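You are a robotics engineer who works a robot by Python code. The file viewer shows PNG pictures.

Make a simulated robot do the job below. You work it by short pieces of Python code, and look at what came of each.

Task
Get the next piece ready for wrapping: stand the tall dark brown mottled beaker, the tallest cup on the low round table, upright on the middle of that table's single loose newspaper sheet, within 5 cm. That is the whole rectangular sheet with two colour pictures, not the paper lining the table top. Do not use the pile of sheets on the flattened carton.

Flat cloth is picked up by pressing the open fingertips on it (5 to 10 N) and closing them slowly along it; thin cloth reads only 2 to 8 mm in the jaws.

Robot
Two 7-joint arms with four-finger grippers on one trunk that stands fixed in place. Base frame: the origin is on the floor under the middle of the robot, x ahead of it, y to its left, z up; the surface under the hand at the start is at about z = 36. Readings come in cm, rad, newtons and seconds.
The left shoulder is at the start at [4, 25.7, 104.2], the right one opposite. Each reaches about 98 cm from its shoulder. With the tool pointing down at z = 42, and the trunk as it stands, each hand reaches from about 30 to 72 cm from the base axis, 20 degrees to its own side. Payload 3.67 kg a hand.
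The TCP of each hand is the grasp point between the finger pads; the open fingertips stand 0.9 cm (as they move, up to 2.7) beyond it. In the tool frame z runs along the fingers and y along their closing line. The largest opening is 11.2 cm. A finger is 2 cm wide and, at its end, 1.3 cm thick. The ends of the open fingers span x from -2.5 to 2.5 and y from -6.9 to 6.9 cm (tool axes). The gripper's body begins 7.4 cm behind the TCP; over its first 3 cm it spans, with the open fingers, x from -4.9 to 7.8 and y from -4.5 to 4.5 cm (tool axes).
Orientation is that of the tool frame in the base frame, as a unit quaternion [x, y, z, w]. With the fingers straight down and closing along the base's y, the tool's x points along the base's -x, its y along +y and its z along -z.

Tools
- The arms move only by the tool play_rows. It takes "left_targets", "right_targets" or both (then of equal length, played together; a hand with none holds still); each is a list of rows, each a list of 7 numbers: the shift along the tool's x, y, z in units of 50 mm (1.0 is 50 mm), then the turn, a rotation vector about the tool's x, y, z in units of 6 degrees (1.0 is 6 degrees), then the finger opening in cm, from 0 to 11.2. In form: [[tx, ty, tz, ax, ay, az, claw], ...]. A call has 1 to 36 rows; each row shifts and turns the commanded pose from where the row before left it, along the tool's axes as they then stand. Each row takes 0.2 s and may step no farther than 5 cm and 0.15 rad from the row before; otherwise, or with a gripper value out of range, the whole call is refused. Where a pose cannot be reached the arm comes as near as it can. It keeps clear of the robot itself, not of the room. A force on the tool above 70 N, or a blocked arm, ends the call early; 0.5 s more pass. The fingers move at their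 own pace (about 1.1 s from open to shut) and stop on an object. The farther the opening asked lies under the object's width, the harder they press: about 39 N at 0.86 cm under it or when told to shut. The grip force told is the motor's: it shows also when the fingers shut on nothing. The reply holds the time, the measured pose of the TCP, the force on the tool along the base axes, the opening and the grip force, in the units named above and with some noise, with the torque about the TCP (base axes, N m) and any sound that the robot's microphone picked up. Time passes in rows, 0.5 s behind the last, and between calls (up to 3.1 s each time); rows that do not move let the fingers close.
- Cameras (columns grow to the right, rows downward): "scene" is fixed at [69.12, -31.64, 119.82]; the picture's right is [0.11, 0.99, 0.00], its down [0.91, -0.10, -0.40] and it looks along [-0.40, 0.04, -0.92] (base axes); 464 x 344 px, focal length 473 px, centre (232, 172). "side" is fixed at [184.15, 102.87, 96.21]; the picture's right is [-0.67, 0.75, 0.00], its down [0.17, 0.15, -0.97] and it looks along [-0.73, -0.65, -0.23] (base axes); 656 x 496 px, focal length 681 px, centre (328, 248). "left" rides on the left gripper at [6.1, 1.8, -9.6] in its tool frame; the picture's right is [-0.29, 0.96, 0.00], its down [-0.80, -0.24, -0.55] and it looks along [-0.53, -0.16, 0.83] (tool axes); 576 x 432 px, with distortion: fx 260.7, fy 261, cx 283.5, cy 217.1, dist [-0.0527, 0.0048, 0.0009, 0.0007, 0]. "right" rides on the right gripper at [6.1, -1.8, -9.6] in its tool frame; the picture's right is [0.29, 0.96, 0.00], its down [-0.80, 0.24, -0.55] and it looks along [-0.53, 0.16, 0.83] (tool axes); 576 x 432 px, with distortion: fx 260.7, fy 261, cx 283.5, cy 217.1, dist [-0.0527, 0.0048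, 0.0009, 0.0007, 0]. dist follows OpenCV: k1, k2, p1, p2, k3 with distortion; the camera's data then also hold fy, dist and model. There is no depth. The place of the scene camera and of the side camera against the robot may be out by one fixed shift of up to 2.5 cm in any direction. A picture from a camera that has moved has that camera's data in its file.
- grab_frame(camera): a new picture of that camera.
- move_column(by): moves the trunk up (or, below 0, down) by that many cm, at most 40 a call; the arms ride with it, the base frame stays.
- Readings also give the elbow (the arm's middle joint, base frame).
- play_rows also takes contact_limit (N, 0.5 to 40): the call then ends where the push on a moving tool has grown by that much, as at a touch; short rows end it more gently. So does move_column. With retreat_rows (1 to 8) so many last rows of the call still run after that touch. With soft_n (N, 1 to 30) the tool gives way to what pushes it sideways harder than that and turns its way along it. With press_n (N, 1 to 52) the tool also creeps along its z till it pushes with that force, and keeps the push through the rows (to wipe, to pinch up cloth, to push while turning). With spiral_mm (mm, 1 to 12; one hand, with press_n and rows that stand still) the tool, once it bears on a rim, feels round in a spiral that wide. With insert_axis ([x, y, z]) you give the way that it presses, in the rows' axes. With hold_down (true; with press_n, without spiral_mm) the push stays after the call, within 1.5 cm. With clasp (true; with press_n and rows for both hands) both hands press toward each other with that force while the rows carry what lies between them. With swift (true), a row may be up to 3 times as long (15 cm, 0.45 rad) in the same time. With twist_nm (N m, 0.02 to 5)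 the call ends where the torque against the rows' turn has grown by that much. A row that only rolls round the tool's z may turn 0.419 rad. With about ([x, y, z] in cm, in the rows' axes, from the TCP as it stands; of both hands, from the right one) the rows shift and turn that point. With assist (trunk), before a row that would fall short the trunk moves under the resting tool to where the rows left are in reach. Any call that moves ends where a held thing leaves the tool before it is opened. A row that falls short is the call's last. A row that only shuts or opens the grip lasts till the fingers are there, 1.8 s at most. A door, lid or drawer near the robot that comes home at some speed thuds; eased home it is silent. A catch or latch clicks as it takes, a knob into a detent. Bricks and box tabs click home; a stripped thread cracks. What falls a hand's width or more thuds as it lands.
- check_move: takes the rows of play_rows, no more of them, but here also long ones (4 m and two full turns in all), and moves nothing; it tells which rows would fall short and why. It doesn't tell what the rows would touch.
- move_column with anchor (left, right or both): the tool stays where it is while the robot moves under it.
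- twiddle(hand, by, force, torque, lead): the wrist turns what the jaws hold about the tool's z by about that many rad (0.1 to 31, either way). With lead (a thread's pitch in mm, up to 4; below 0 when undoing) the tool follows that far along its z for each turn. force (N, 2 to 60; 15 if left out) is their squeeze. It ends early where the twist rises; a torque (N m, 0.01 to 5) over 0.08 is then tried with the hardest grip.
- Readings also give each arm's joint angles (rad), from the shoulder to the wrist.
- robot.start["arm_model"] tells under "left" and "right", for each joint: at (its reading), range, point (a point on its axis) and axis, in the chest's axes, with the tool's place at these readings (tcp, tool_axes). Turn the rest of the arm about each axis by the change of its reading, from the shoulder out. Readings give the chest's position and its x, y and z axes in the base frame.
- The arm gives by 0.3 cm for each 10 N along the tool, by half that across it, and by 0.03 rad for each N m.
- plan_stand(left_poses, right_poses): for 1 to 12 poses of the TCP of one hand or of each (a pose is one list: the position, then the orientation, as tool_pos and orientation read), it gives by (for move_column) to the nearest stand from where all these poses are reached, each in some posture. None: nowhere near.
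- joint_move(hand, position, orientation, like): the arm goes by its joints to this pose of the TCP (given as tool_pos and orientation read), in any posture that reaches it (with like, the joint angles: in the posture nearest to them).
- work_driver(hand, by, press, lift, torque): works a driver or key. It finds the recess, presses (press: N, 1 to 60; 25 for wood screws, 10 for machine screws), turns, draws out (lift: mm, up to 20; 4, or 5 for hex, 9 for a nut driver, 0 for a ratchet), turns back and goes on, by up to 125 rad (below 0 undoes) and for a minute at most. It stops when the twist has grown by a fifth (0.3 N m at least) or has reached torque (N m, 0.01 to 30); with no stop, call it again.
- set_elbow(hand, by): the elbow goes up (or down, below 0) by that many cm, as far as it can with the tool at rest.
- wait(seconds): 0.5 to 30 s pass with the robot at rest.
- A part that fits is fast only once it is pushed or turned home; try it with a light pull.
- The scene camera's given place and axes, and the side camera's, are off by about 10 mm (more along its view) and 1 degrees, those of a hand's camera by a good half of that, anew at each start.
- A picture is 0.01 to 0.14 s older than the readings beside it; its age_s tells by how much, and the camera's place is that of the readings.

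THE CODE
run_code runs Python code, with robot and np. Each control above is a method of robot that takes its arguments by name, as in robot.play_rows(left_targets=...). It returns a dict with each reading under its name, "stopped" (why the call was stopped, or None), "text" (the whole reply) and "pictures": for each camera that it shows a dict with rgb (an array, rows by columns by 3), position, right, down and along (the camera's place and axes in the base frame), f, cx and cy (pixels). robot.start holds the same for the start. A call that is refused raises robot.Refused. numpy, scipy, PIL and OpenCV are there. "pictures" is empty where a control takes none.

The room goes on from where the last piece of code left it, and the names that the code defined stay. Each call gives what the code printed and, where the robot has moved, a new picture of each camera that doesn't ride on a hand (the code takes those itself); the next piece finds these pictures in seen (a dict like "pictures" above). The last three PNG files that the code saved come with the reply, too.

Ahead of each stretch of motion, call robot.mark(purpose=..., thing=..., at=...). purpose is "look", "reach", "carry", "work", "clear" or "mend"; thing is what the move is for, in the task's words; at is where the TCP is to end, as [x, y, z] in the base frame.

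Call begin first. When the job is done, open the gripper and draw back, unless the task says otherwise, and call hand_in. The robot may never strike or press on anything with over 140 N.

Request:
begin()

```text
The code runs in /workdir/runs/start0.
time: 0.0
left_tool_pos: [34.67, -6.12, 68.79]
left_orientation: [0.0, 1.0, 0.001, -0.001]
left_ft_force: [-0.6, 0.3, -0.3]
left_torque: [-0.02, -0.05, -0.03]
left_grip_width: 11.18
left_finger_force: 0.1
left_joint angles: [1.307, 0.328, -1.682, 2.018, -1.885, 1.504, -1.426]
left_elbow: [37.23, 33.94, 94.9]
right_tool_pos: [31.4, -39.94, 65.36]
right_orientation: [0.0, 1.0, -0.001, -0.001]
right_ft_force: [-0.7, 0.1, 0.0]
right_torque: [-0.01, -0.03, 0.0]
right_grip_width: 11.2
right_finger_force: 0.2
right_joint angles: [-0.182, 1.957, -0.489, 2.367, 1.346, -0.829, 0.82]
right_elbow: [9.06, -58.96, 115.01]
trunk travel left (down, up): [-16.2, 35.2]
chest position: [0.28, -0.15, 104.16]
chest axes: [[1.0, -0.0002, -0.0034], [0.0002, 1.0, 0.0019], [0.0034, -0.0019, 1.0]]
at 0 s; pictures: scene, side
```

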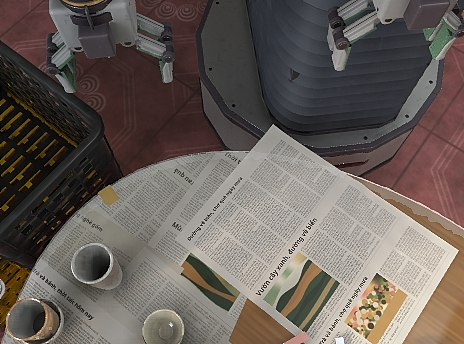

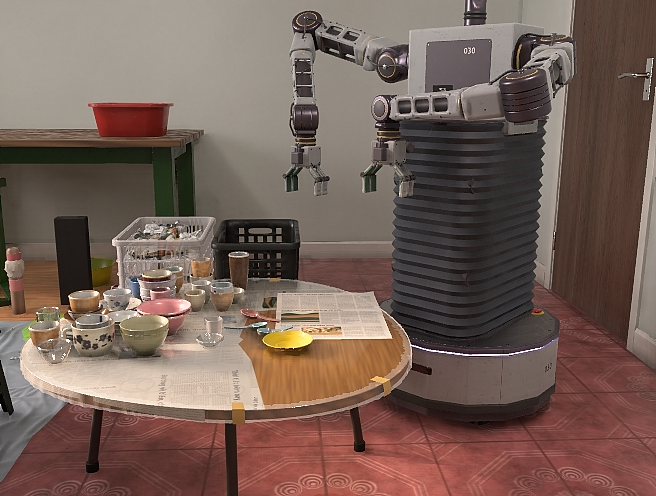

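```python
from PIL import Image
import cv2
print(robot.start.keys())
P={}
for c in ['scene','side','left','right']:
    r=robot.grab_frame(camera=c)
    p=r['pictures'][c]; P[c]=p
    print(c,{k:v for k,v in p.items() if k!='rgb'})
def save(p,name,s=2,box=None):
    im=Image.fromarray(np.array(p['rgb']).astype(np.uint8))
    if box: im=im.crop(box)
    im=im.resize((int(im.width*s),int(im.height*s)),Image.LANCZOS); im.save(name)
save(P['scene'],'scene.png',3); save(P['left'],'left.png',2); save(P['right'],'right.png',2)
```

```text
dict_keys(['stopped', 'text', 'time', 'left_tool_pos', 'left_orientation', 'left_ft_force', 'left_torque', 'left_grip_width', 'left_finger_force', 'left_joint angles', 'left_elbow', 'right_tool_pos', 'right_orientation', 'right_ft_force', 'right_torque', 'right_grip_width', 'right_finger_force', 'right_joint angles', 'right_elbow', 'trunk travel left (down, up)', 'chest position', 'chest axes', 'pictures', 'arm_model'])
scene {'position': array([ 69.12, -31.64, 119.82]), 'right': array([0.1089, 0.994 , 0.    ]), 'down': array([ 0.9106, -0.0998, -0.401 ]), 'along': array([-0.3986,  0.0437, -0.9161]), 'f': 472.6, 'cx': 232.0, 'cy': 172.0, 'age_s': 0.059}
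side {'position': array([184.15, 102.87,  96.21]), 'right': array([-0.6654,  0.7465,  0.    ]), 'down': array([ 0.1705,  0.152 , -0.9736]), 'along': array([-0.7268, -0.6478, -0.2285]), 'f': 681.4, 'cx': 328.0, 'cy': 248.0, 'age_s': 0.12}
left {'position': array([28.55, -4.31, 78.52]), 'right': array([0.288 , 0.9576, 0.0019]), 'down': array([ 0.7977, -0.2409,  0.5528]), 'along': array([ 0.5298, -0.1577, -0.8333]), 'f': 260.7, 'cx': 283.5, 'cy': 217.1, 'fy': 261.0, 'dist': array([-0.0527,  0.0048,  0.0009,  0.0007,  0.    ]), 'model': 'radial', 'age_s': 0.022}
right {'position': array([ 25.12, -41.76,  75.02]), 'right': array([-2.882e-01,  9.576e-01, -9.000e-04]), 'down': array([0.7972, 0.2404, 0.5537]), 'along': array([ 0.5305,  0.1589, -0.8327]), 'f': 260.7, 'cx': 283.5, 'cy': 217.1, 'fy': 261.0, 'dist': array([-0.0527,  0.0048,  0.0009,  0.0007,  0.    ]), 'model': 'radial', 'age_s': 0.031}
at 0 s; pictures: scene.png, left.png, right.png
```

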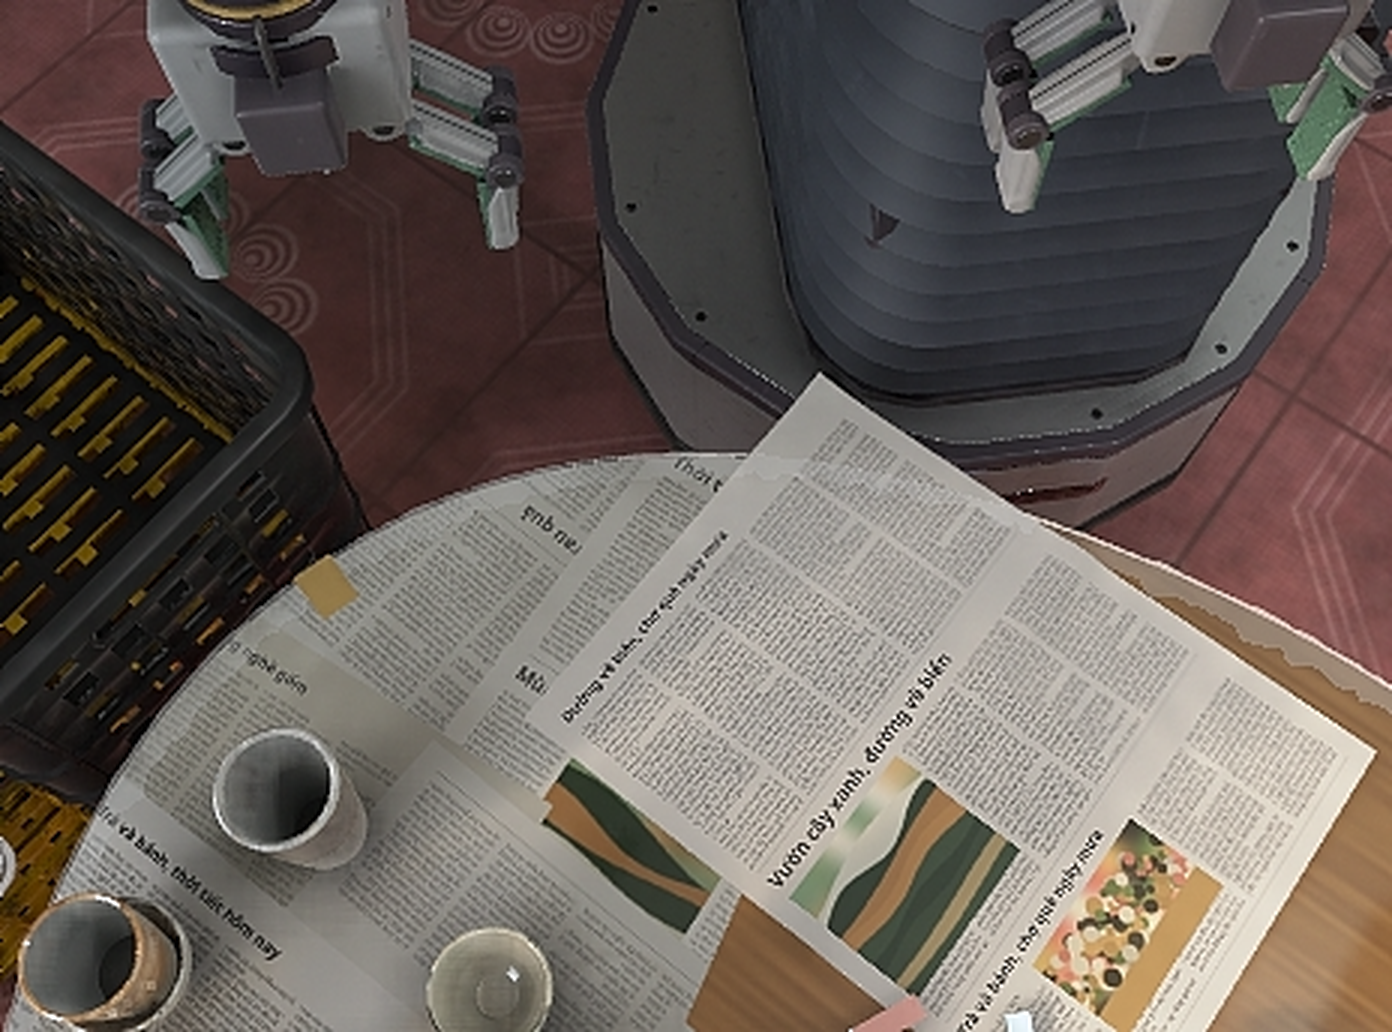

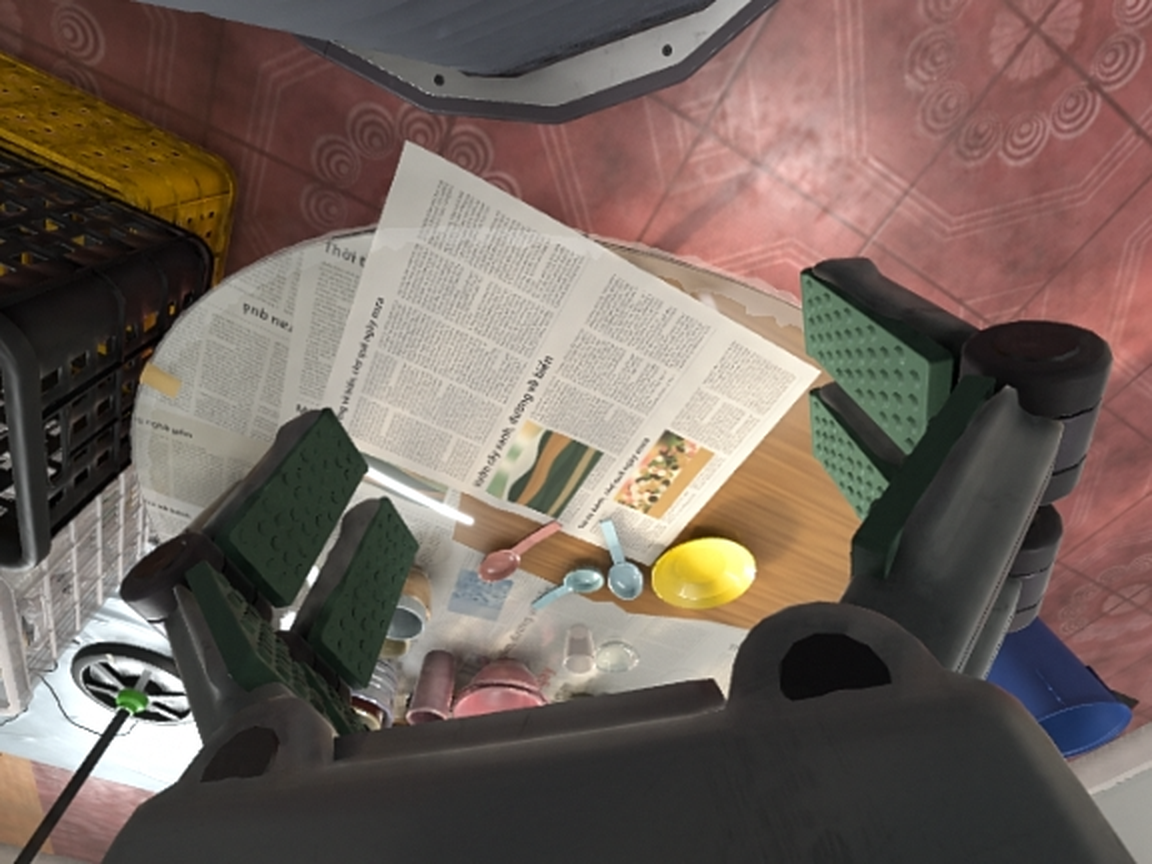

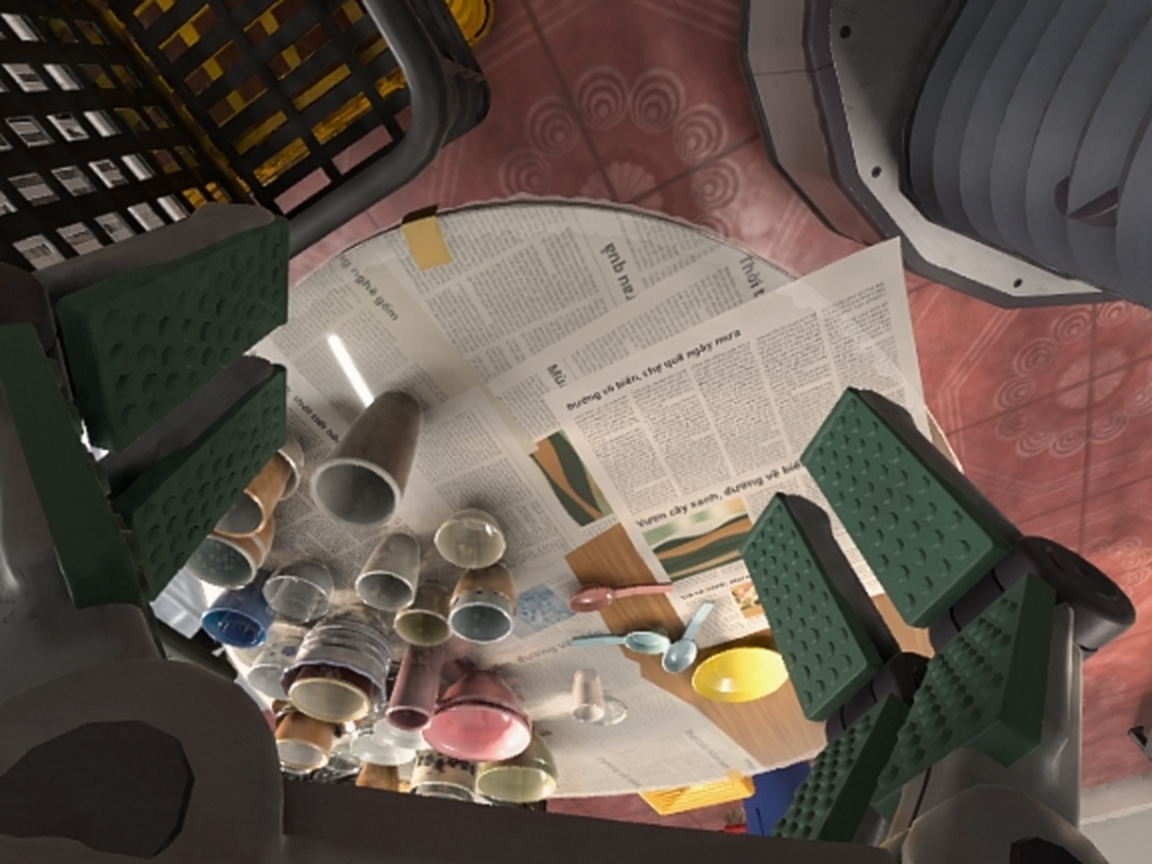

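```python
save(P['side'],'a.png',5,(120,220,420,370)); save(P['right'],'b.png',6,(100,160,280,330)); save(P['scene'],'c.png',8,(0,220,150,344))
```

```text
at 0 s; pictures: a.png, b.png, c.png
```

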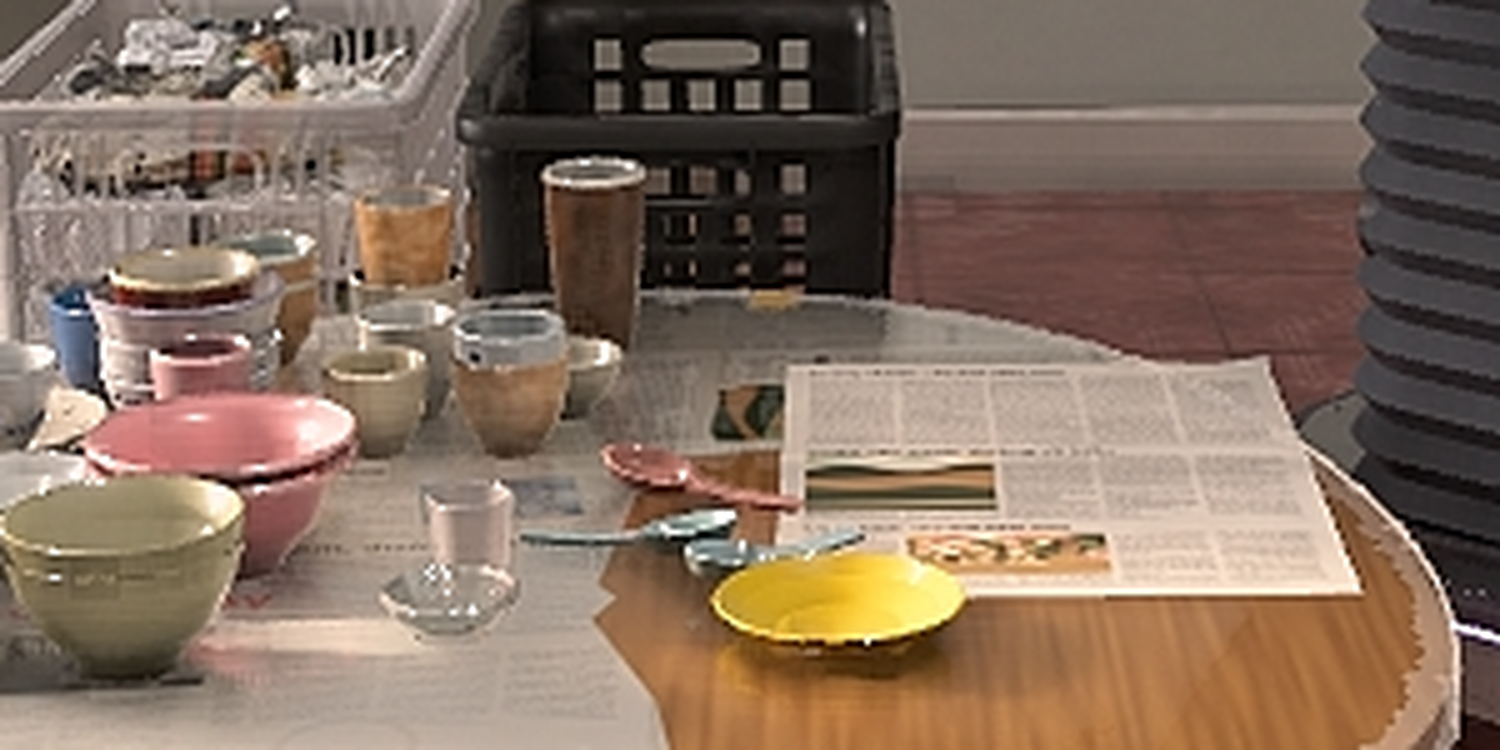

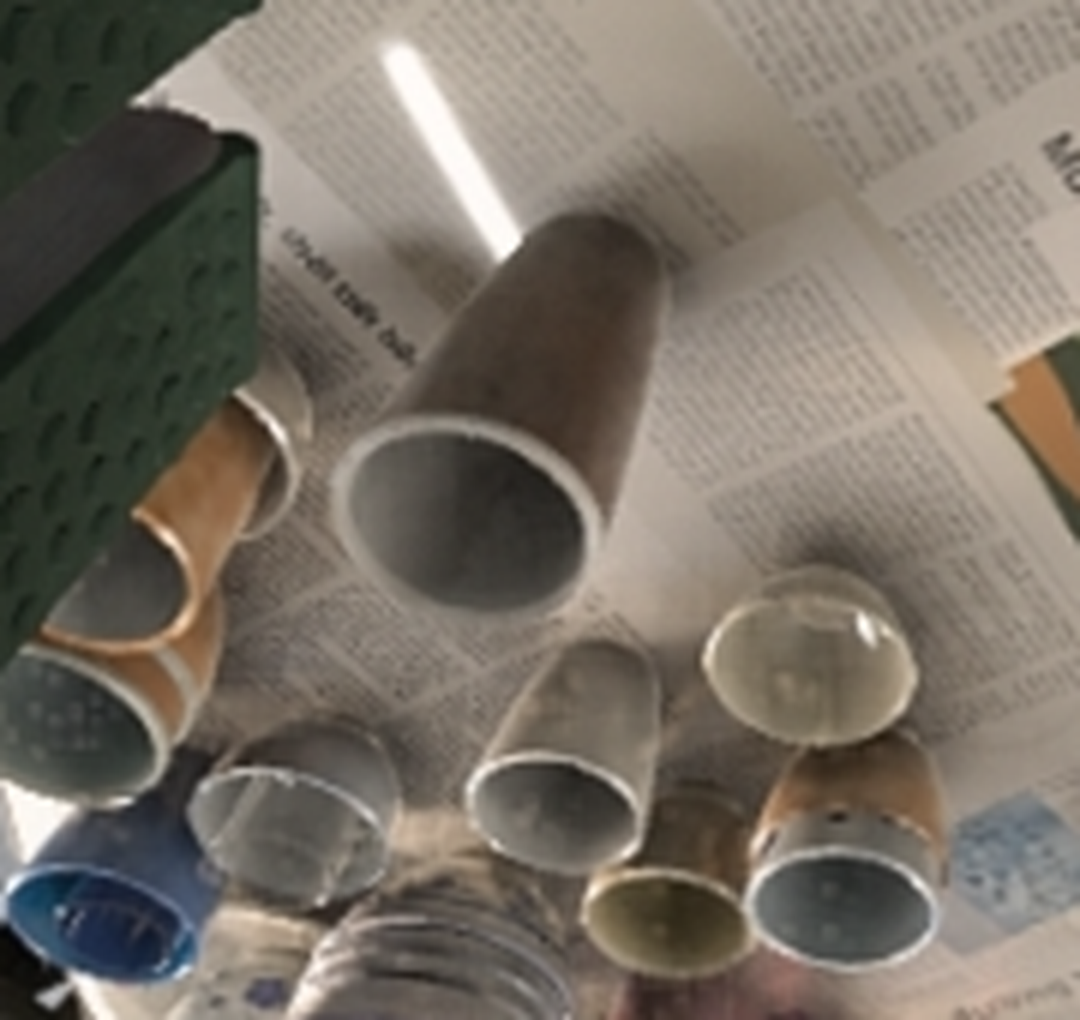

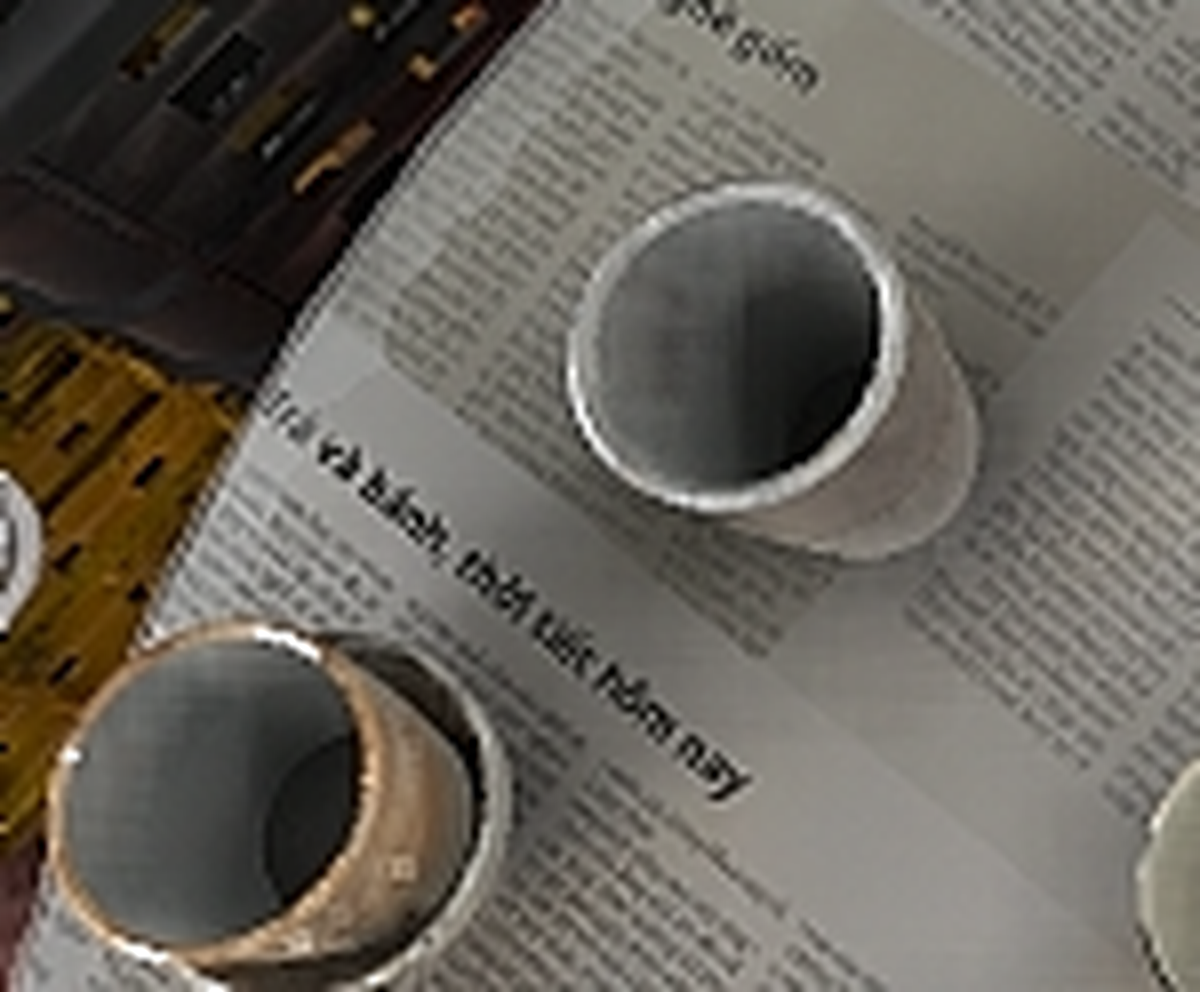

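```python
def ray(p,u,v):
    if 'dist' in p:
        K=np.array([[p['f'],0,p['cx']],[0,p['fy'],p['cy']],[0,0,1]])
        x,y=cv2.undistortPoints(np.array([[[u,v]]],float),K,np.array(p['dist']))[0,0]
    else: x,y=(u-p['cx'])/p['f'],(v-p['cy'])/p['f']
    d=x*np.array(p['right'])+y*np.array(p['down'])+np.array(p['along'])
    return np.array(p['position'],float),d/np.linalg.norm(d)
def proj(p,X):
    X=np.atleast_2d(X)-p['position']
    c=np.stack([X@p['right'],X@p['down'],X@p['along']],1)
    K=np.array([[p['f'],0,p['cx']],[0,p.get('fy',p['f']),p['cy']],[0,0,1]])
    return cv2.projectPoints(c,np.zeros(3),np.zeros(3),K,np.array(p.get('dist',np.zeros(5))))[0][:,0]
def onz(p,u,v,z):
    o,d=ray(p,u,v); return o+d*(z-o[2])/d[2]
def tri(rs):
    A=sum(np.eye(3)-np.outer(d,d) for o,d in rs); b=sum((np.eye(3)-np.outer(d,d))@o for o,d in rs)
    X=np.linalg.solve(A,b); return X.round(2),[round(np.linalg.norm(np.cross(X-o,d)),2) for o,d in rs]
np.set_printoptions(suppress=True,precision=3)
S,D,L,R_=P['scene'],P['side'],P['left'],P['right']
print('rim',tri([ray(S,92.2,263.4),ray(R_,177.5,245.3),ray(D,239,254.6)]))
print('rim',tri([ray(S,92.2,263.4),ray(R_,177.5,245.3)]))
print('c1',tri([ray(S,820/3,373/3),ray(L,203,70.5),ray(R_,449.5,118.5),ray(D,120+1268/5,220+358/5)]))
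print('c2',tri([ray(S,1377/3,751/3),ray(L,410.5,186),ray(D,120+1362/5,220+593/5)]))
print('c4',tri([ray(S,527/3,720/3),ray(R_,272.5,198.5),ray(D,120+787/5,220+366/5)]))
for z in (35,36,37):
    print(z,'S',onz(S,820/3,373/3,z),onz(S,1377/3,751/3,z),onz(S,527/3,720/3,z))
    print('  L',onz(L,203,70.5,z),onz(L,410.5,186,z),onz(L,325.5,283,z))
    print('  R',onz(R_,449.5,118.5,z),onz(R_,272.5,198.5,z))
for z in (48,49,50):
    print(z,onz(S,568/8,220+365/8,z),onz(S,907/8,220+325/8,z), onz(R_,100+333/6,160+490/6,z),onz(R_,100+605/6,160+540/6,z))
```

```text
rim (array([ 51.49, -50.48,  47.28]), [np.float64(1.2), np.float64(1.23), np.float64(0.86)])
rim (array([ 50.85, -50.01,  48.29]), [np.float64(1.0), np.float64(1.0)])
c1 (array([ 26.45, -17.45,  37.18]), [np.float64(2.62), np.float64(2.04), np.float64(0.61), np.float64(1.6)])
c2 (array([54.31, 10.45, 37.13]), [np.float64(1.61), np.float64(1.08), np.float64(1.83)])
c4 (array([ 46.36, -38.66,  36.6 ]), [np.float64(1.3), np.float64(1.35), np.float64(1.42)])
35 S [ 22.536 -18.011  35.   ] [52.255 11.919 35.   ] [ 44.683 -39.405  35.   ]
  L [ 27.779 -16.478  35.   ] [56.398 12.329 35.   ] [77.449 -8.324 35.   ]
  R [ 26.309 -15.333  35.   ] [ 47.413 -37.111  35.   ]
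36 S [ 23.085 -18.172  36.   ] [52.454 11.406 36.   ] [ 44.971 -39.313  36.   ]
  L [ 27.797 -16.199  36.   ] [55.758 11.947 36.   ] [76.325 -8.232 36.   ]
  R [ 26.279 -15.993  36.   ] [ 46.856 -37.227  36.   ]
37 S [ 23.634 -18.332  37.   ] [52.653 10.892 37.   ] [ 45.259 -39.221  37.   ]
  L [ 27.814 -15.919  37.   ] [55.118 11.565 37.   ] [75.202 -8.14  37.   ]
  R [ 26.249 -16.654  37.   ] [ 46.299 -37.343  37.   ]
48 [ 50.702 -54.343  48.   ] [ 50.633 -47.906  48.   ] [ 51.114 -51.989  48.   ] [ 50.769 -45.883  48.   ]
49 [ 50.958 -54.027  49.   ] [ 50.89 -47.68  49.  ] [ 50.152 -51.611  49.   ] [ 49.819 -45.73   49.   ]
50 [ 51.215 -53.71   50.   ] [ 51.147 -47.453  50.   ] [ 49.19  -51.232  50.   ] [ 48.87  -45.578  50.   ]
at 0 s; pictures: none, as the robot has not moved
```

```python
from scipy.spatial.transform import Rotation as Rot
print('orange',tri([ray(S,213/8,220+790/8),ray(D,120+403/5,220+197/5),ray(R_,100+112/6,160+577/6)]))
print('small bowl',tri([ray(S,490/3,985/3),ray(R_,100+810/6,160+668/6)]))
st=robot.start
def pose(r,h='right'): return np.array(r[h+'_tool_pos'],float),Rot.from_quat(r[h+'_orientation'])
def mkrows(p0,R0,wps):
    rows=[];p,R=p0,R0
    for q,Q,g in wps:
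        t=R.inv().apply(np.array(q)-p)/5.0
        a=(R.inv()*Q).as_rotvec()/np.radians(6)
        rows.append([*map(float,t),*map(float,a),float(g)]); p,R=np.array(q,float),Q
    return rows
Rd=Rot.from_quat([0,1,0,0])
p0,R0=pose(st)
for yaw in (0,-20,-35,20):
    Q=Rot.from_euler('z',yaw,degrees=True)*Rd
    w=[([50.5,-48.8,54],Q,11.2),([50.5,-48.8,44.5],Q,11.2),([50.5,-48.8,50],Q,11.2),([51.4,-12.5,50],Q,11.2),([51.4,-12.5,44.5],Q,11.2),([51.4,-12.5,58],Q,11.2)]
    r=robot.check_move(right_targets=mkrows(p0,R0,w)); print(yaw,r['text'])
```

```text
orange (array([ 58.53, -60.34,  45.34]), [np.float64(1.57), np.float64(0.77), np.float64(1.59)])
small bowl (array([ 60.56, -40.99,  41.33]), [np.float64(0.66), np.float64(0.66)])
0 every row is in reach
-20 every row is in reach
-35 every row is in reach
20 every row is in reach
at 0 s; pictures: scene, side
```

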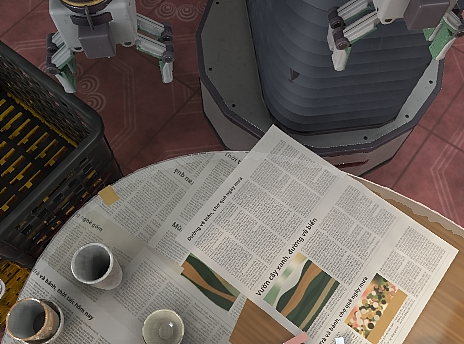

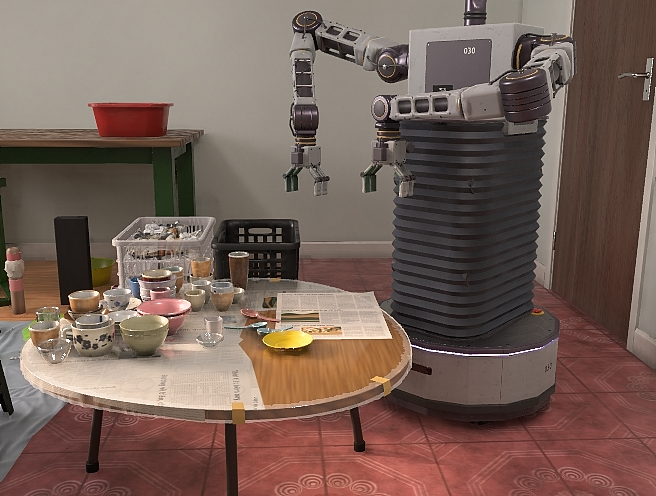

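```python
from scipy.spatial.transform import Slerp
def ease(n):
    t=np.arange(1,n+1)/n; return t*t*(3-2*t)
def bez(pts,s):
    pts=[np.array(p,float) for p in pts]
    while len(pts)>1: pts=[a+(b-a)*s for a,b in zip(pts,pts[1:])]
    return pts[0]
Q=Rot.from_euler('z',-20,degrees=True)*Rd
goal=np.array([50.5,-48.8,54.0])
sl=Slerp([0,1],Rot.concatenate([R0,Q]))
w=[(bez([p0,goal+[-3,1.4,7],goal],s),sl(s),11.2) for s in ease(12)]
robot.mark(purpose='reach',thing='tall dark brown mottled beaker',at=goal.tolist())
r=robot.play_rows(right_targets=mkrows(p0,R0,w)); print(r['text'])
R2=robot.grab_frame(camera='right')['pictures']['right']; save(R2,'right.png',2)
```

```text
time: 3.9
left_tool_pos: [34.66, -6.09, 68.76]
left_orientation: [0.0, 1.0, 0.001, -0.001]
left_ft_force: [0.6, 0.0, -1.1]
left_torque: [-0.04, 0.01, 0.01]
left_grip_width: 11.18
left_finger_force: 0.0
left_joint angles: [1.307, 0.328, -1.682, 2.019, -1.883, 1.506, -1.426]
left_elbow: [37.03, 33.8, 94.83]
right_tool_pos: [50.41, -48.62, 54.17]
right_orientation: [0.174, 0.985, 0.003, 0.002]
right_ft_force: [-0.3, -0.1, -0.2]
right_torque: [0.0, 0.02, 0.02]
right_grip_width: 11.2
right_finger_force: 0.1
right_joint angles: [0.202, 0.986, -0.415, 1.555, 0.997, -1.407, 0.562]
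right_elbow: [11.24, -54.22, 84.4]
right joints allow a turn about the tool's z of: [3.316, -3.665]
trunk travel left (down, up): [-16.2, 35.2]
chest position: [0.33, -0.16, 104.11]
chest axes: [[1.0, 0.0, -0.0038], [0.0, 1.0, 0.0019], [0.0038, -0.0019, 1.0]]
at 4 s; pictures: scene, side, right.png
```

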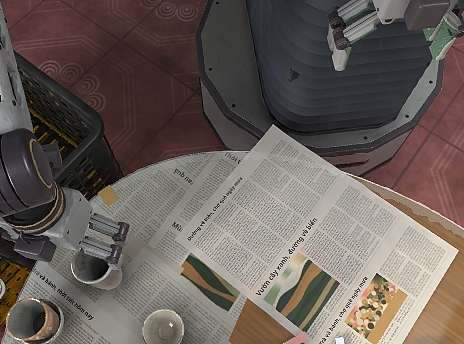

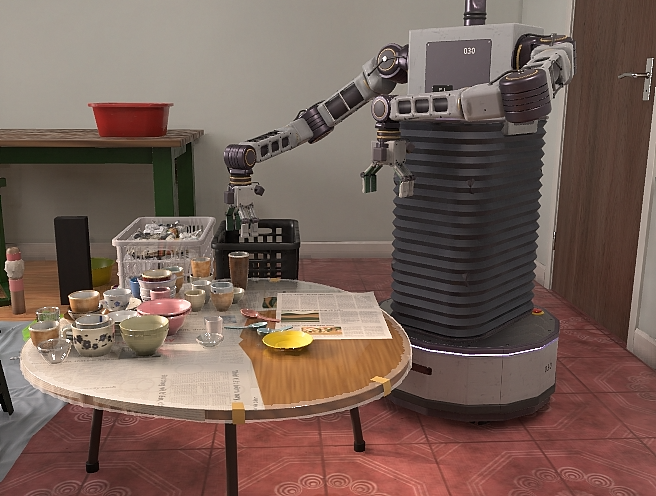

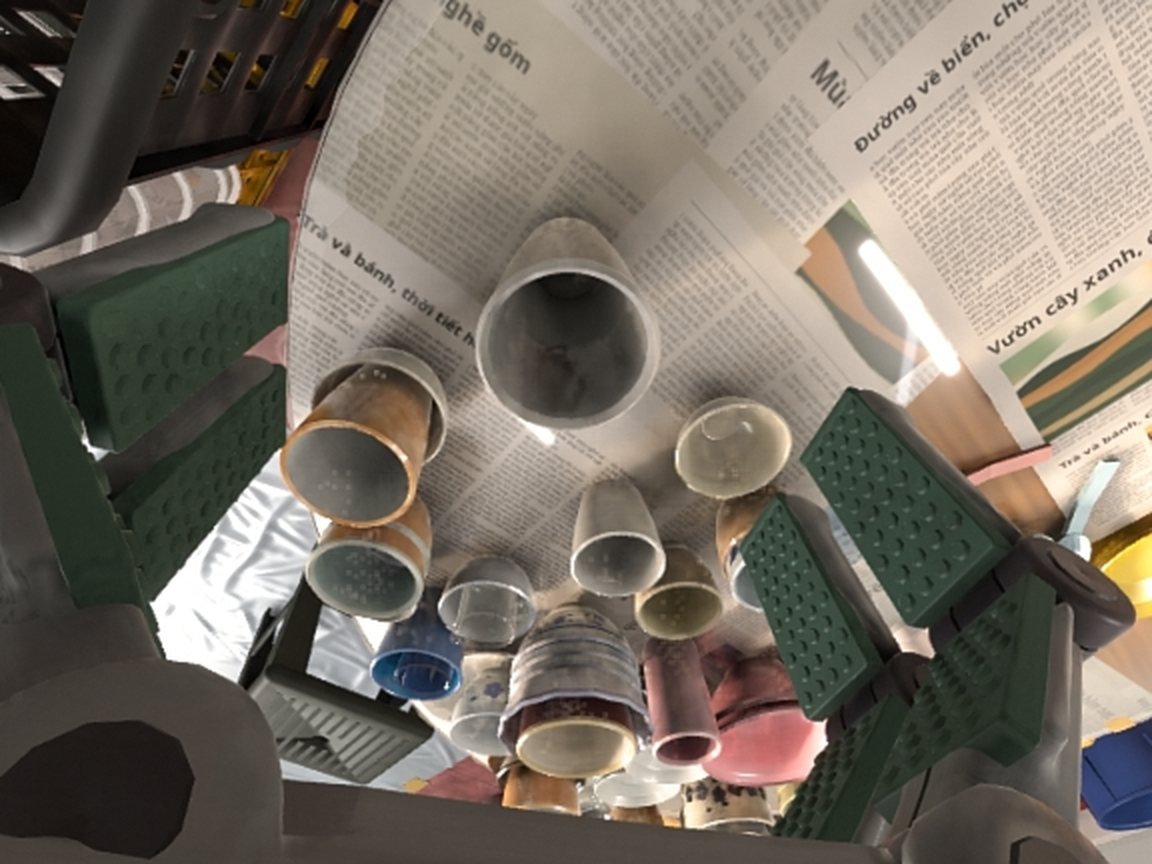

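```python
from scipy.optimize import least_squares
pts2=np.array([(476,342),(568,258),(661,342),(568,430),(502,284),(634,284),(634,404),(502,404)])/2-0.5
pts1=np.array([(333,490),(440,414),(605,540),(495,622),(560,462),(380,580)])/6+[100,160]-0.5
def res(x):
    o=[]
    for p,pp in ((R2,pts2),(R_,pts1)):
        for u,v in pp: o.append(np.linalg.norm(onz(p,u,v,x[2])[:2]-x[:2])-x[3])
    return o
f=least_squares(res,[50.5,-48.8,48,3.1]); print(f.x,np.round(f.fun,2))
# table features in both hand views
print('sheet corner',tri([ray(R_,272.5,198.5),ray(R2,808/2,137/2)]))
print('pic corner',tri([ray(R_,563/2,430/2),ray(R2,851/2,199/2)]))
# pad tips in tool frame
p1,R1=pose(r)
for nm,(u,v),y in (('L1',(288,220),-5.6),('L1b',(287,320),-5.6),('L2a',(285,366),-5.6),('L2',(285,447),-5.6),('R1',(848,389),5.6),('R1b',(800,458),5.6),('R2a',(778,493),5.6),('R2',(740,547),5.6)):
    o,d=ray(R2,u/2-.5,v/2-.5); o=R1.inv().apply(o-p1); d=R1.inv().apply(d)
    print(nm,o+d*(y-o[1])/d[1], o+d*(0.9-o[2])/d[2])
im=cv2.resize(np.array(R2['rgb']).astype(np.uint8),None,fx=2,fy=2,interpolation=cv2.INTER_CUBIC)
th=np.linspace(0,6.28,40)
for u,v in proj(R2,np.stack([f.x[0]+f.x[3]*np.cos(th),f.x[1]+f.x[3]*np.sin(th),th*0+f.x[2]],1)): cv2.circle(im,(int(2*u+1),int(2*v+1)),1,(255,0,0),-1)
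for u,v in proj(R2,p1+R1.apply([[x,y,0.9] for x in(-2.5,-.5,.5,2.5) for y in(-5.6,5.6)])): cv2.circle(im,(int(2*u+1),int(2*v+1)),3,(255,255,0),-1)
Image.fromarray(im).save('a.png')
```

```text
[ 51.126 -48.82   48.104   3.061] [-0.11 -0.02  0.11  0.08 -0.09  0.03  0.11 -0.04  0.14  0.14 -0.14 -0.17
 -0.07  0.02]
sheet corner (array([ 46.1 , -37.39,  37.36]), [np.float64(0.0), np.float64(0.0)])
pic corner (array([ 48.77, -34.98,  37.54]), [np.float64(0.1), np.float64(0.1)])
L1 [ 3.513 -5.6   -1.627] [ 2.682 -6.711  0.9  ]
L1b [ 1.84  -5.6   -1.605] [ 0.509 -6.698  0.9  ]
L2a [ 0.981 -5.6   -1.669] [-0.664 -6.735  0.9  ]
L2 [-0.827 -5.6   -1.671] [-3.043 -6.736  0.9  ]
R1 [2.759 5.6   0.296] [2.553 6.052 0.9  ]
R1b [0.718 5.6   0.364] [0.429 5.999 0.9  ]
R2a [-0.396  5.6    0.316] [-0.776  6.036  0.9  ]
R2 [-2.46   5.6    0.368] [-2.912  5.995  0.9  ]
at 4 s; pictures: a.png
```

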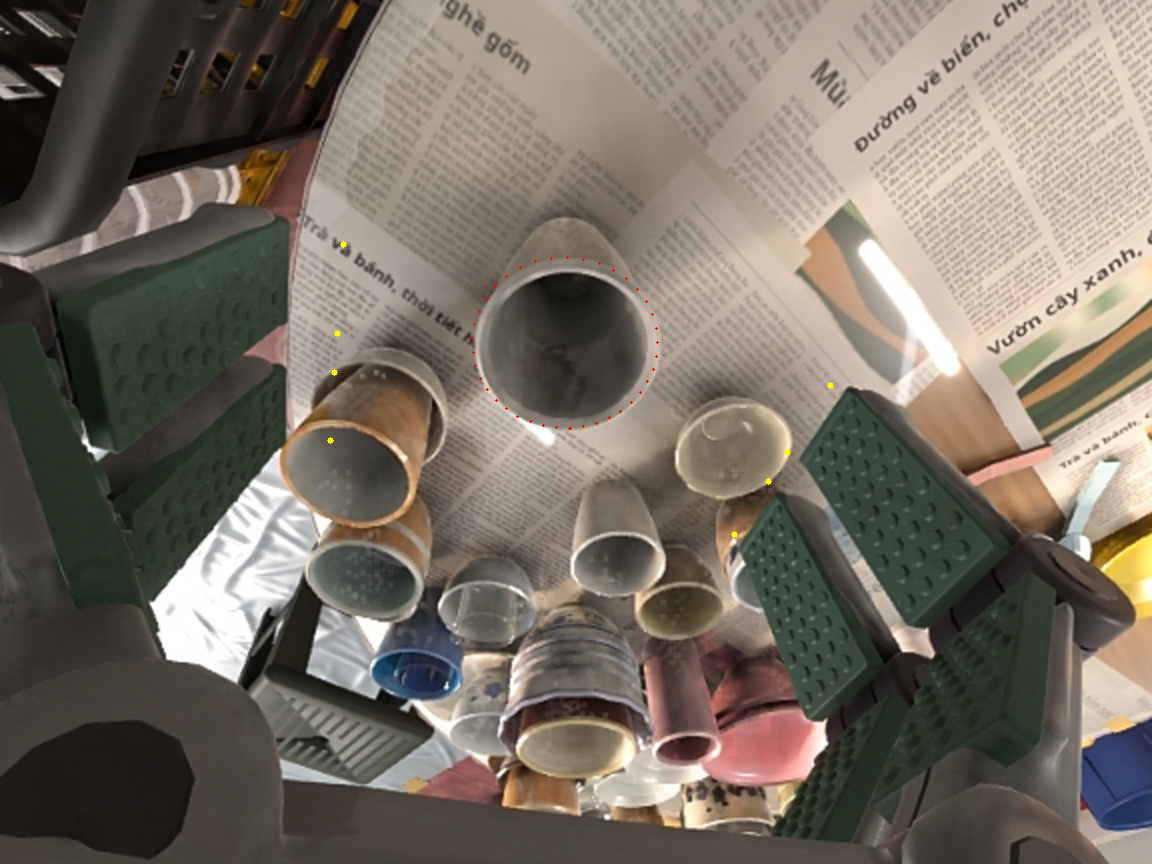

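```python
def corr(p,rd,x,h='right'):
    pp,RR=pose(rd,h); q=dict(p)
    dR=Rot.from_rotvec(RR.apply(x[3:]))
    q['position']=p['position']+RR.apply(x[:3])
    for k in('right','down','along'): q[k]=dR.apply(np.array(p[k]))
    return q
tips=np.array([[x,y,0.9] for y in(-5.6,5.6) for x in(2.5,.5,-.5,-2.5)])
uv=np.array([(288,220),(287,320),(285,366),(285,447),(848,389),(800,458),(778,493),(740,547)])/2-.5
g=least_squares(lambda x:np.r_[(proj(corr(R2,r,x),p1+R1.apply(tips))-uv).ravel()/1.5,x[:3]/0.8,x[3:]/0.008],np.zeros(6)); xc=g.x; print(xc,g.fun)
R2c=corr(R2,r,xc); R1c=corr(R_,st,xc)
def res(x):
    return [np.linalg.norm(onz(p,u,v,x[2])[:2]-x[:2])-x[3] for p,pp in ((R2c,pts2),(R1c,pts1)) for u,v in pp]
f=least_squares(res,[50.5,-48.8,48,3.1]); print(f.x,np.round(f.fun,2))
print('sheet corner',tri([ray(R1c,272.5,198.5),ray(R2c,808/2,137/2)]))
print('pic corner',tri([ray(R1c,563/2,430/2),ray(R2c,851/2,199/2)]))
print('orange',tri([ray(R1c,100+112/6,160+577/6),ray(R2c,348/2,472/2)]))
print('bowl',tri([ray(R1c,100+810/6,160+668/6),ray(R2c,733/2,448/2)]))
print('R corners',onz(R1c,449.5,118.5,36.2),onz(R1c,272.5,198.5,36.2))
uvl=np.array([(331,408),(368,467),(386,497),(418,545),(803,272),(806,358),(812,390),(815,455)])/2-.5
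pl,Rl=pose(st,'left')
g=least_squares(lambda x:np.r_[(proj(corr(L,st,x,'left'),pl+Rl.apply(tips))-uvl).ravel()/1.5,x[:3]/0.8,x[3:]/0.008],np.zeros(6)); xl=g.x; print(xl)
Lc=corr(L,st,xl,'left')
print('L corners',onz(Lc,203,70.5,36.2),onz(Lc,410.5,186,36.2),onz(Lc,325.5,283,36.2))
save(seen['side'],'a.png',6,(180,170,310,310))
```

```text
[-0.603  0.526  1.291  0.    -0.001 -0.004] [ 0.156 -0.382 -0.199  0.973  0.297  0.522  0.176 -0.712  0.426 -1.328
 -0.173  0.485 -0.186 -0.314 -0.587  0.85  -0.754  0.657  1.614  0.001
 -0.104 -0.5  ]
[ 52.118 -48.43   46.409   3.126] [-0.02  0.02  0.04  0.07  0.01  0.01  0.05  0.02 -0.    0.03 -0.04 -0.09
 -0.06 -0.03]
sheet corner (array([ 46.92, -36.8 ,  35.59]), [np.float64(0.1), np.float64(0.1)])
pic corner (array([ 49.64, -34.33,  35.73]), [np.float64(0.02), np.float64(0.02)])
orange (array([ 56.77, -57.07,  46.33]), [np.float64(0.34), np.float64(0.34)])
bowl (array([ 61.77, -39.66,  39.31]), [np.float64(0.02), np.float64(0.02)])
R corners [ 26.767 -16.451  36.2  ] [ 46.647 -36.791  36.2  ]
[ 0.762 -0.041 -0.204 -0.    -0.     0.002]
L corners [ 27.037 -16.238  36.2  ] [55.053 11.873 36.2  ] [75.609 -8.347 36.2  ]
at 4 s; pictures: a.png
```

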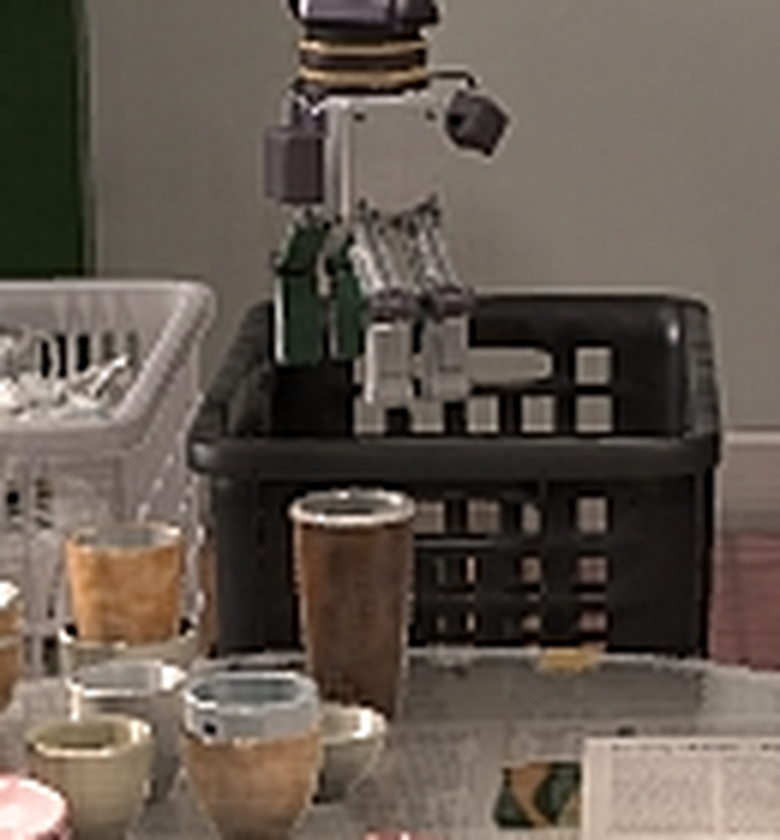

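```python
G=np.array([52.0,-48.45,44.5])
robot.mark(purpose='reach',thing='tall dark brown mottled beaker',at=G.tolist())
p1,R1=pose(r)
w=[(bez([p1,G+[0,0,6],G+[0,0,3],G],s),Q,11.2) for s in ease(8)]
w+=[(G,Q,11.2),(G,Q,5.5)]
r=robot.play_rows(right_targets=mkrows(p1,R1,w)); print(r['text'])
R3=robot.grab_frame(camera='right')['pictures']['right']; save(R3,'right.png',2)
save(robot.grab_frame(camera='side')['pictures']['side'],'a.png',6,(180,170,310,310))
```

```text
time: 6.8
left_tool_pos: [34.67, -6.09, 68.76]
left_orientation: [0.0, 1.0, 0.001, -0.001]
left_ft_force: [0.5, 0.4, -0.1]
left_mean force: [-0.27, 0.02, 0.01]
left_torque: [-0.01, -0.02, -0.03]
left_grip_width: 11.18
left_finger_force: 0.2
left_joint angles: [1.307, 0.328, -1.682, 2.019, -1.883, 1.506, -1.424]
left_elbow: [37.03, 33.8, 94.83]
right_tool_pos: [51.94, -48.43, 44.38]
right_orientation: [0.172, 0.985, -0.001, -0.001]
right_ft_force: [0.4, 1.0, -0.9]
right_mean force: [0.09, 0.27, 0.18]
right_torque: [0.05, -0.1, 0.02]
right_grip_width: 5.63
right_finger_force: 11.9
right_joint angles: [0.29, 0.806, -0.513, 1.26, 0.881, -1.276, 0.456]
right_elbow: [13.87, -50.06, 80.49]
right joints allow a turn about the tool's z of: [3.491, -3.491]
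trunk travel left (down, up): [-16.2, 35.2]
chest position: [0.36, -0.12, 103.97]
chest axes: [[1.0, 0.0, -0.0041], [0.0, 1.0, 0.0019], [0.0041, -0.0019, 1.0]]
at 7 s; pictures: scene, side, right.png, a.png
```

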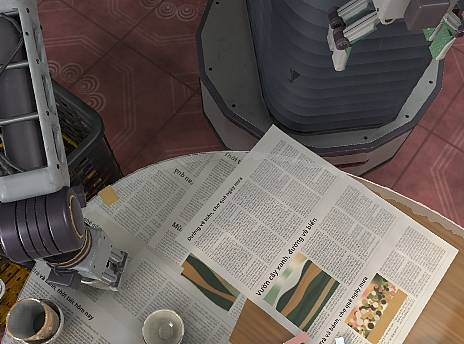

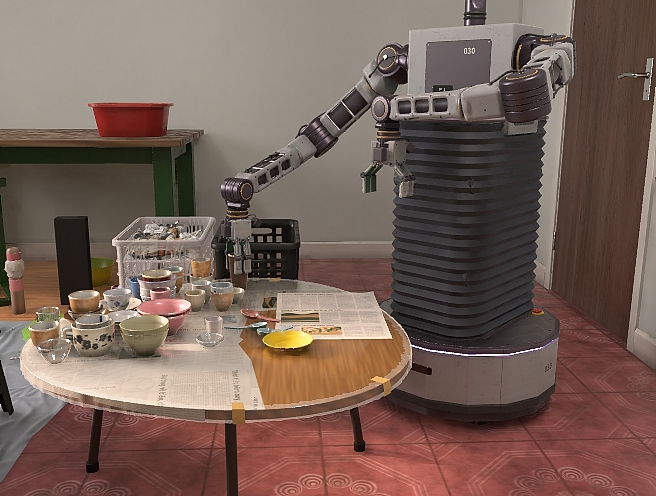

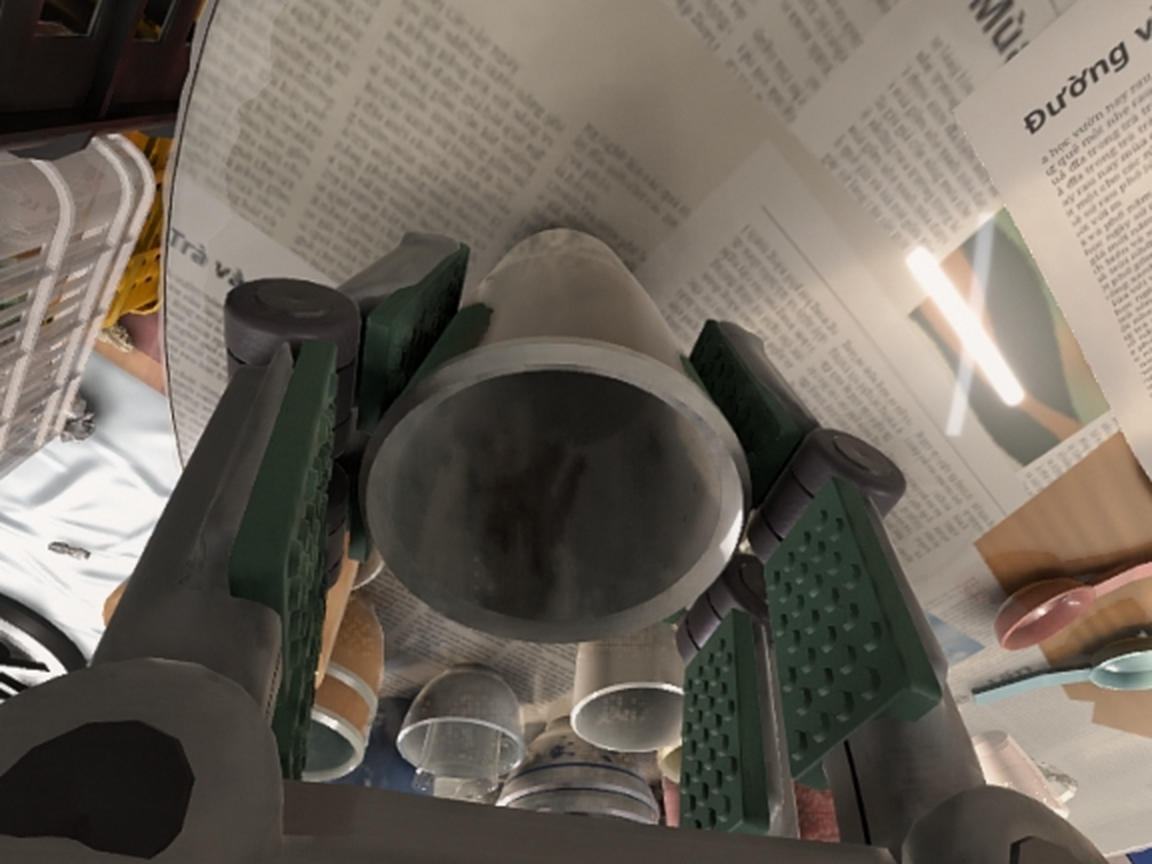

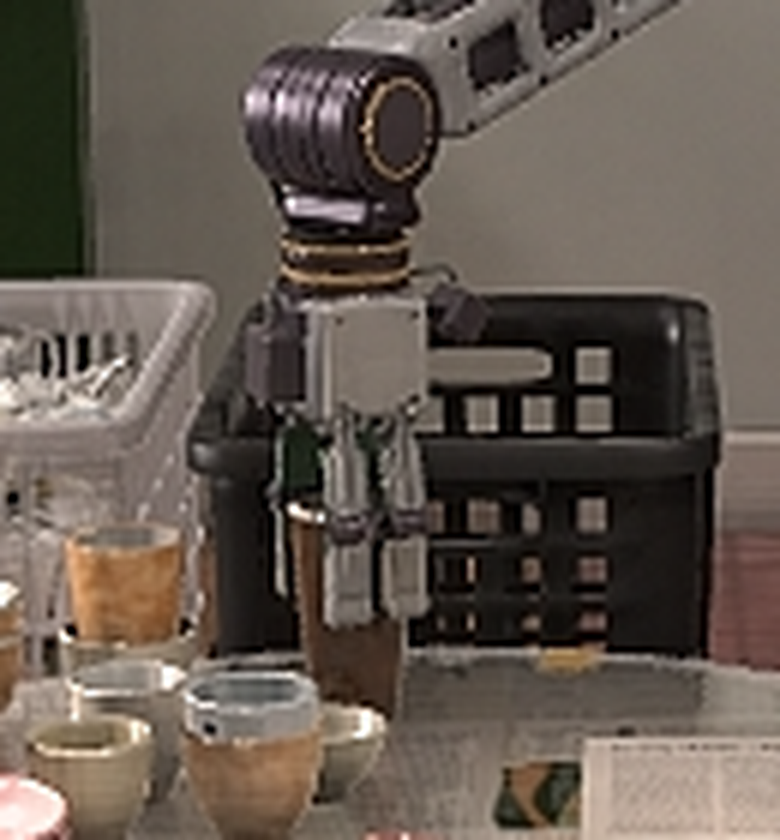

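```python
pg,Rg=pose(r); rg=r
T=np.array([51.2,-12.4,pg[2]])
robot.mark(purpose='carry',thing='tall dark brown mottled beaker',at=T.tolist())
E=T+[0,0,1.8]
w=[(pg,Rg,5.1)]+[(bez([pg,pg+[0,0,5],pg+[0,2,8],E+[0,-4,5],E+[0,0,3],E],s),Rg,5.1) for s in ease(22)]
r=robot.play_rows(right_targets=mkrows(pg,Rg,w)); print(r['text'])
R4=robot.grab_frame(camera='right')['pictures']['right']; save(R4,'right.png',2)
save(robot.grab_frame(camera='side')['pictures']['side'],'a.png',6,(260,210,410,350))
L4=robot.grab_frame(camera='left')['pictures']['left']; save(L4,'left.png',2)
```

```text
time: 9.6
left_tool_pos: [34.66, -6.08, 68.76]
left_orientation: [0.0, 1.0, 0.001, -0.001]
left_ft_force: [0.2, 0.3, 0.1]
left_torque: [0.01, 0.0, 0.02]
left_grip_width: 11.18
left_finger_force: 0.0
left_joint angles: [1.307, 0.326, -1.682, 2.019, -1.883, 1.506, -1.424]
left_elbow: [37.03, 33.8, 94.83]
right_tool_pos: [51.7, -38.04, 50.34]
right_orientation: [0.173, 0.985, -0.003, -0.001]
right_ft_force: [-0.1, 0.7, 0.4]
right_torque: [-0.02, -0.04, -0.01]
right_grip_width: 5.03
right_finger_force: 0.1
right_joint angles: [0.276, 0.789, -0.534, 1.56, 0.813, -1.45, 0.71]
right_elbow: [13.7, -49.57, 79.83]
right joints allow a turn about the tool's z of: [2.967, -3.84]
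trunk travel left (down, up): [-16.1, 35.2]
chest position: [0.31, -0.15, 104.02]
chest axes: [[1.0, -0.0001, -0.004], [0.0001, 1.0, 0.0013], [0.004, -0.0013, 1.0]]
stopped in row 11 (right hand): the held thing left the tool; the commanded pose is now the measured one
at 10 s; pictures: scene, side, right.png, a.png, left.png
```

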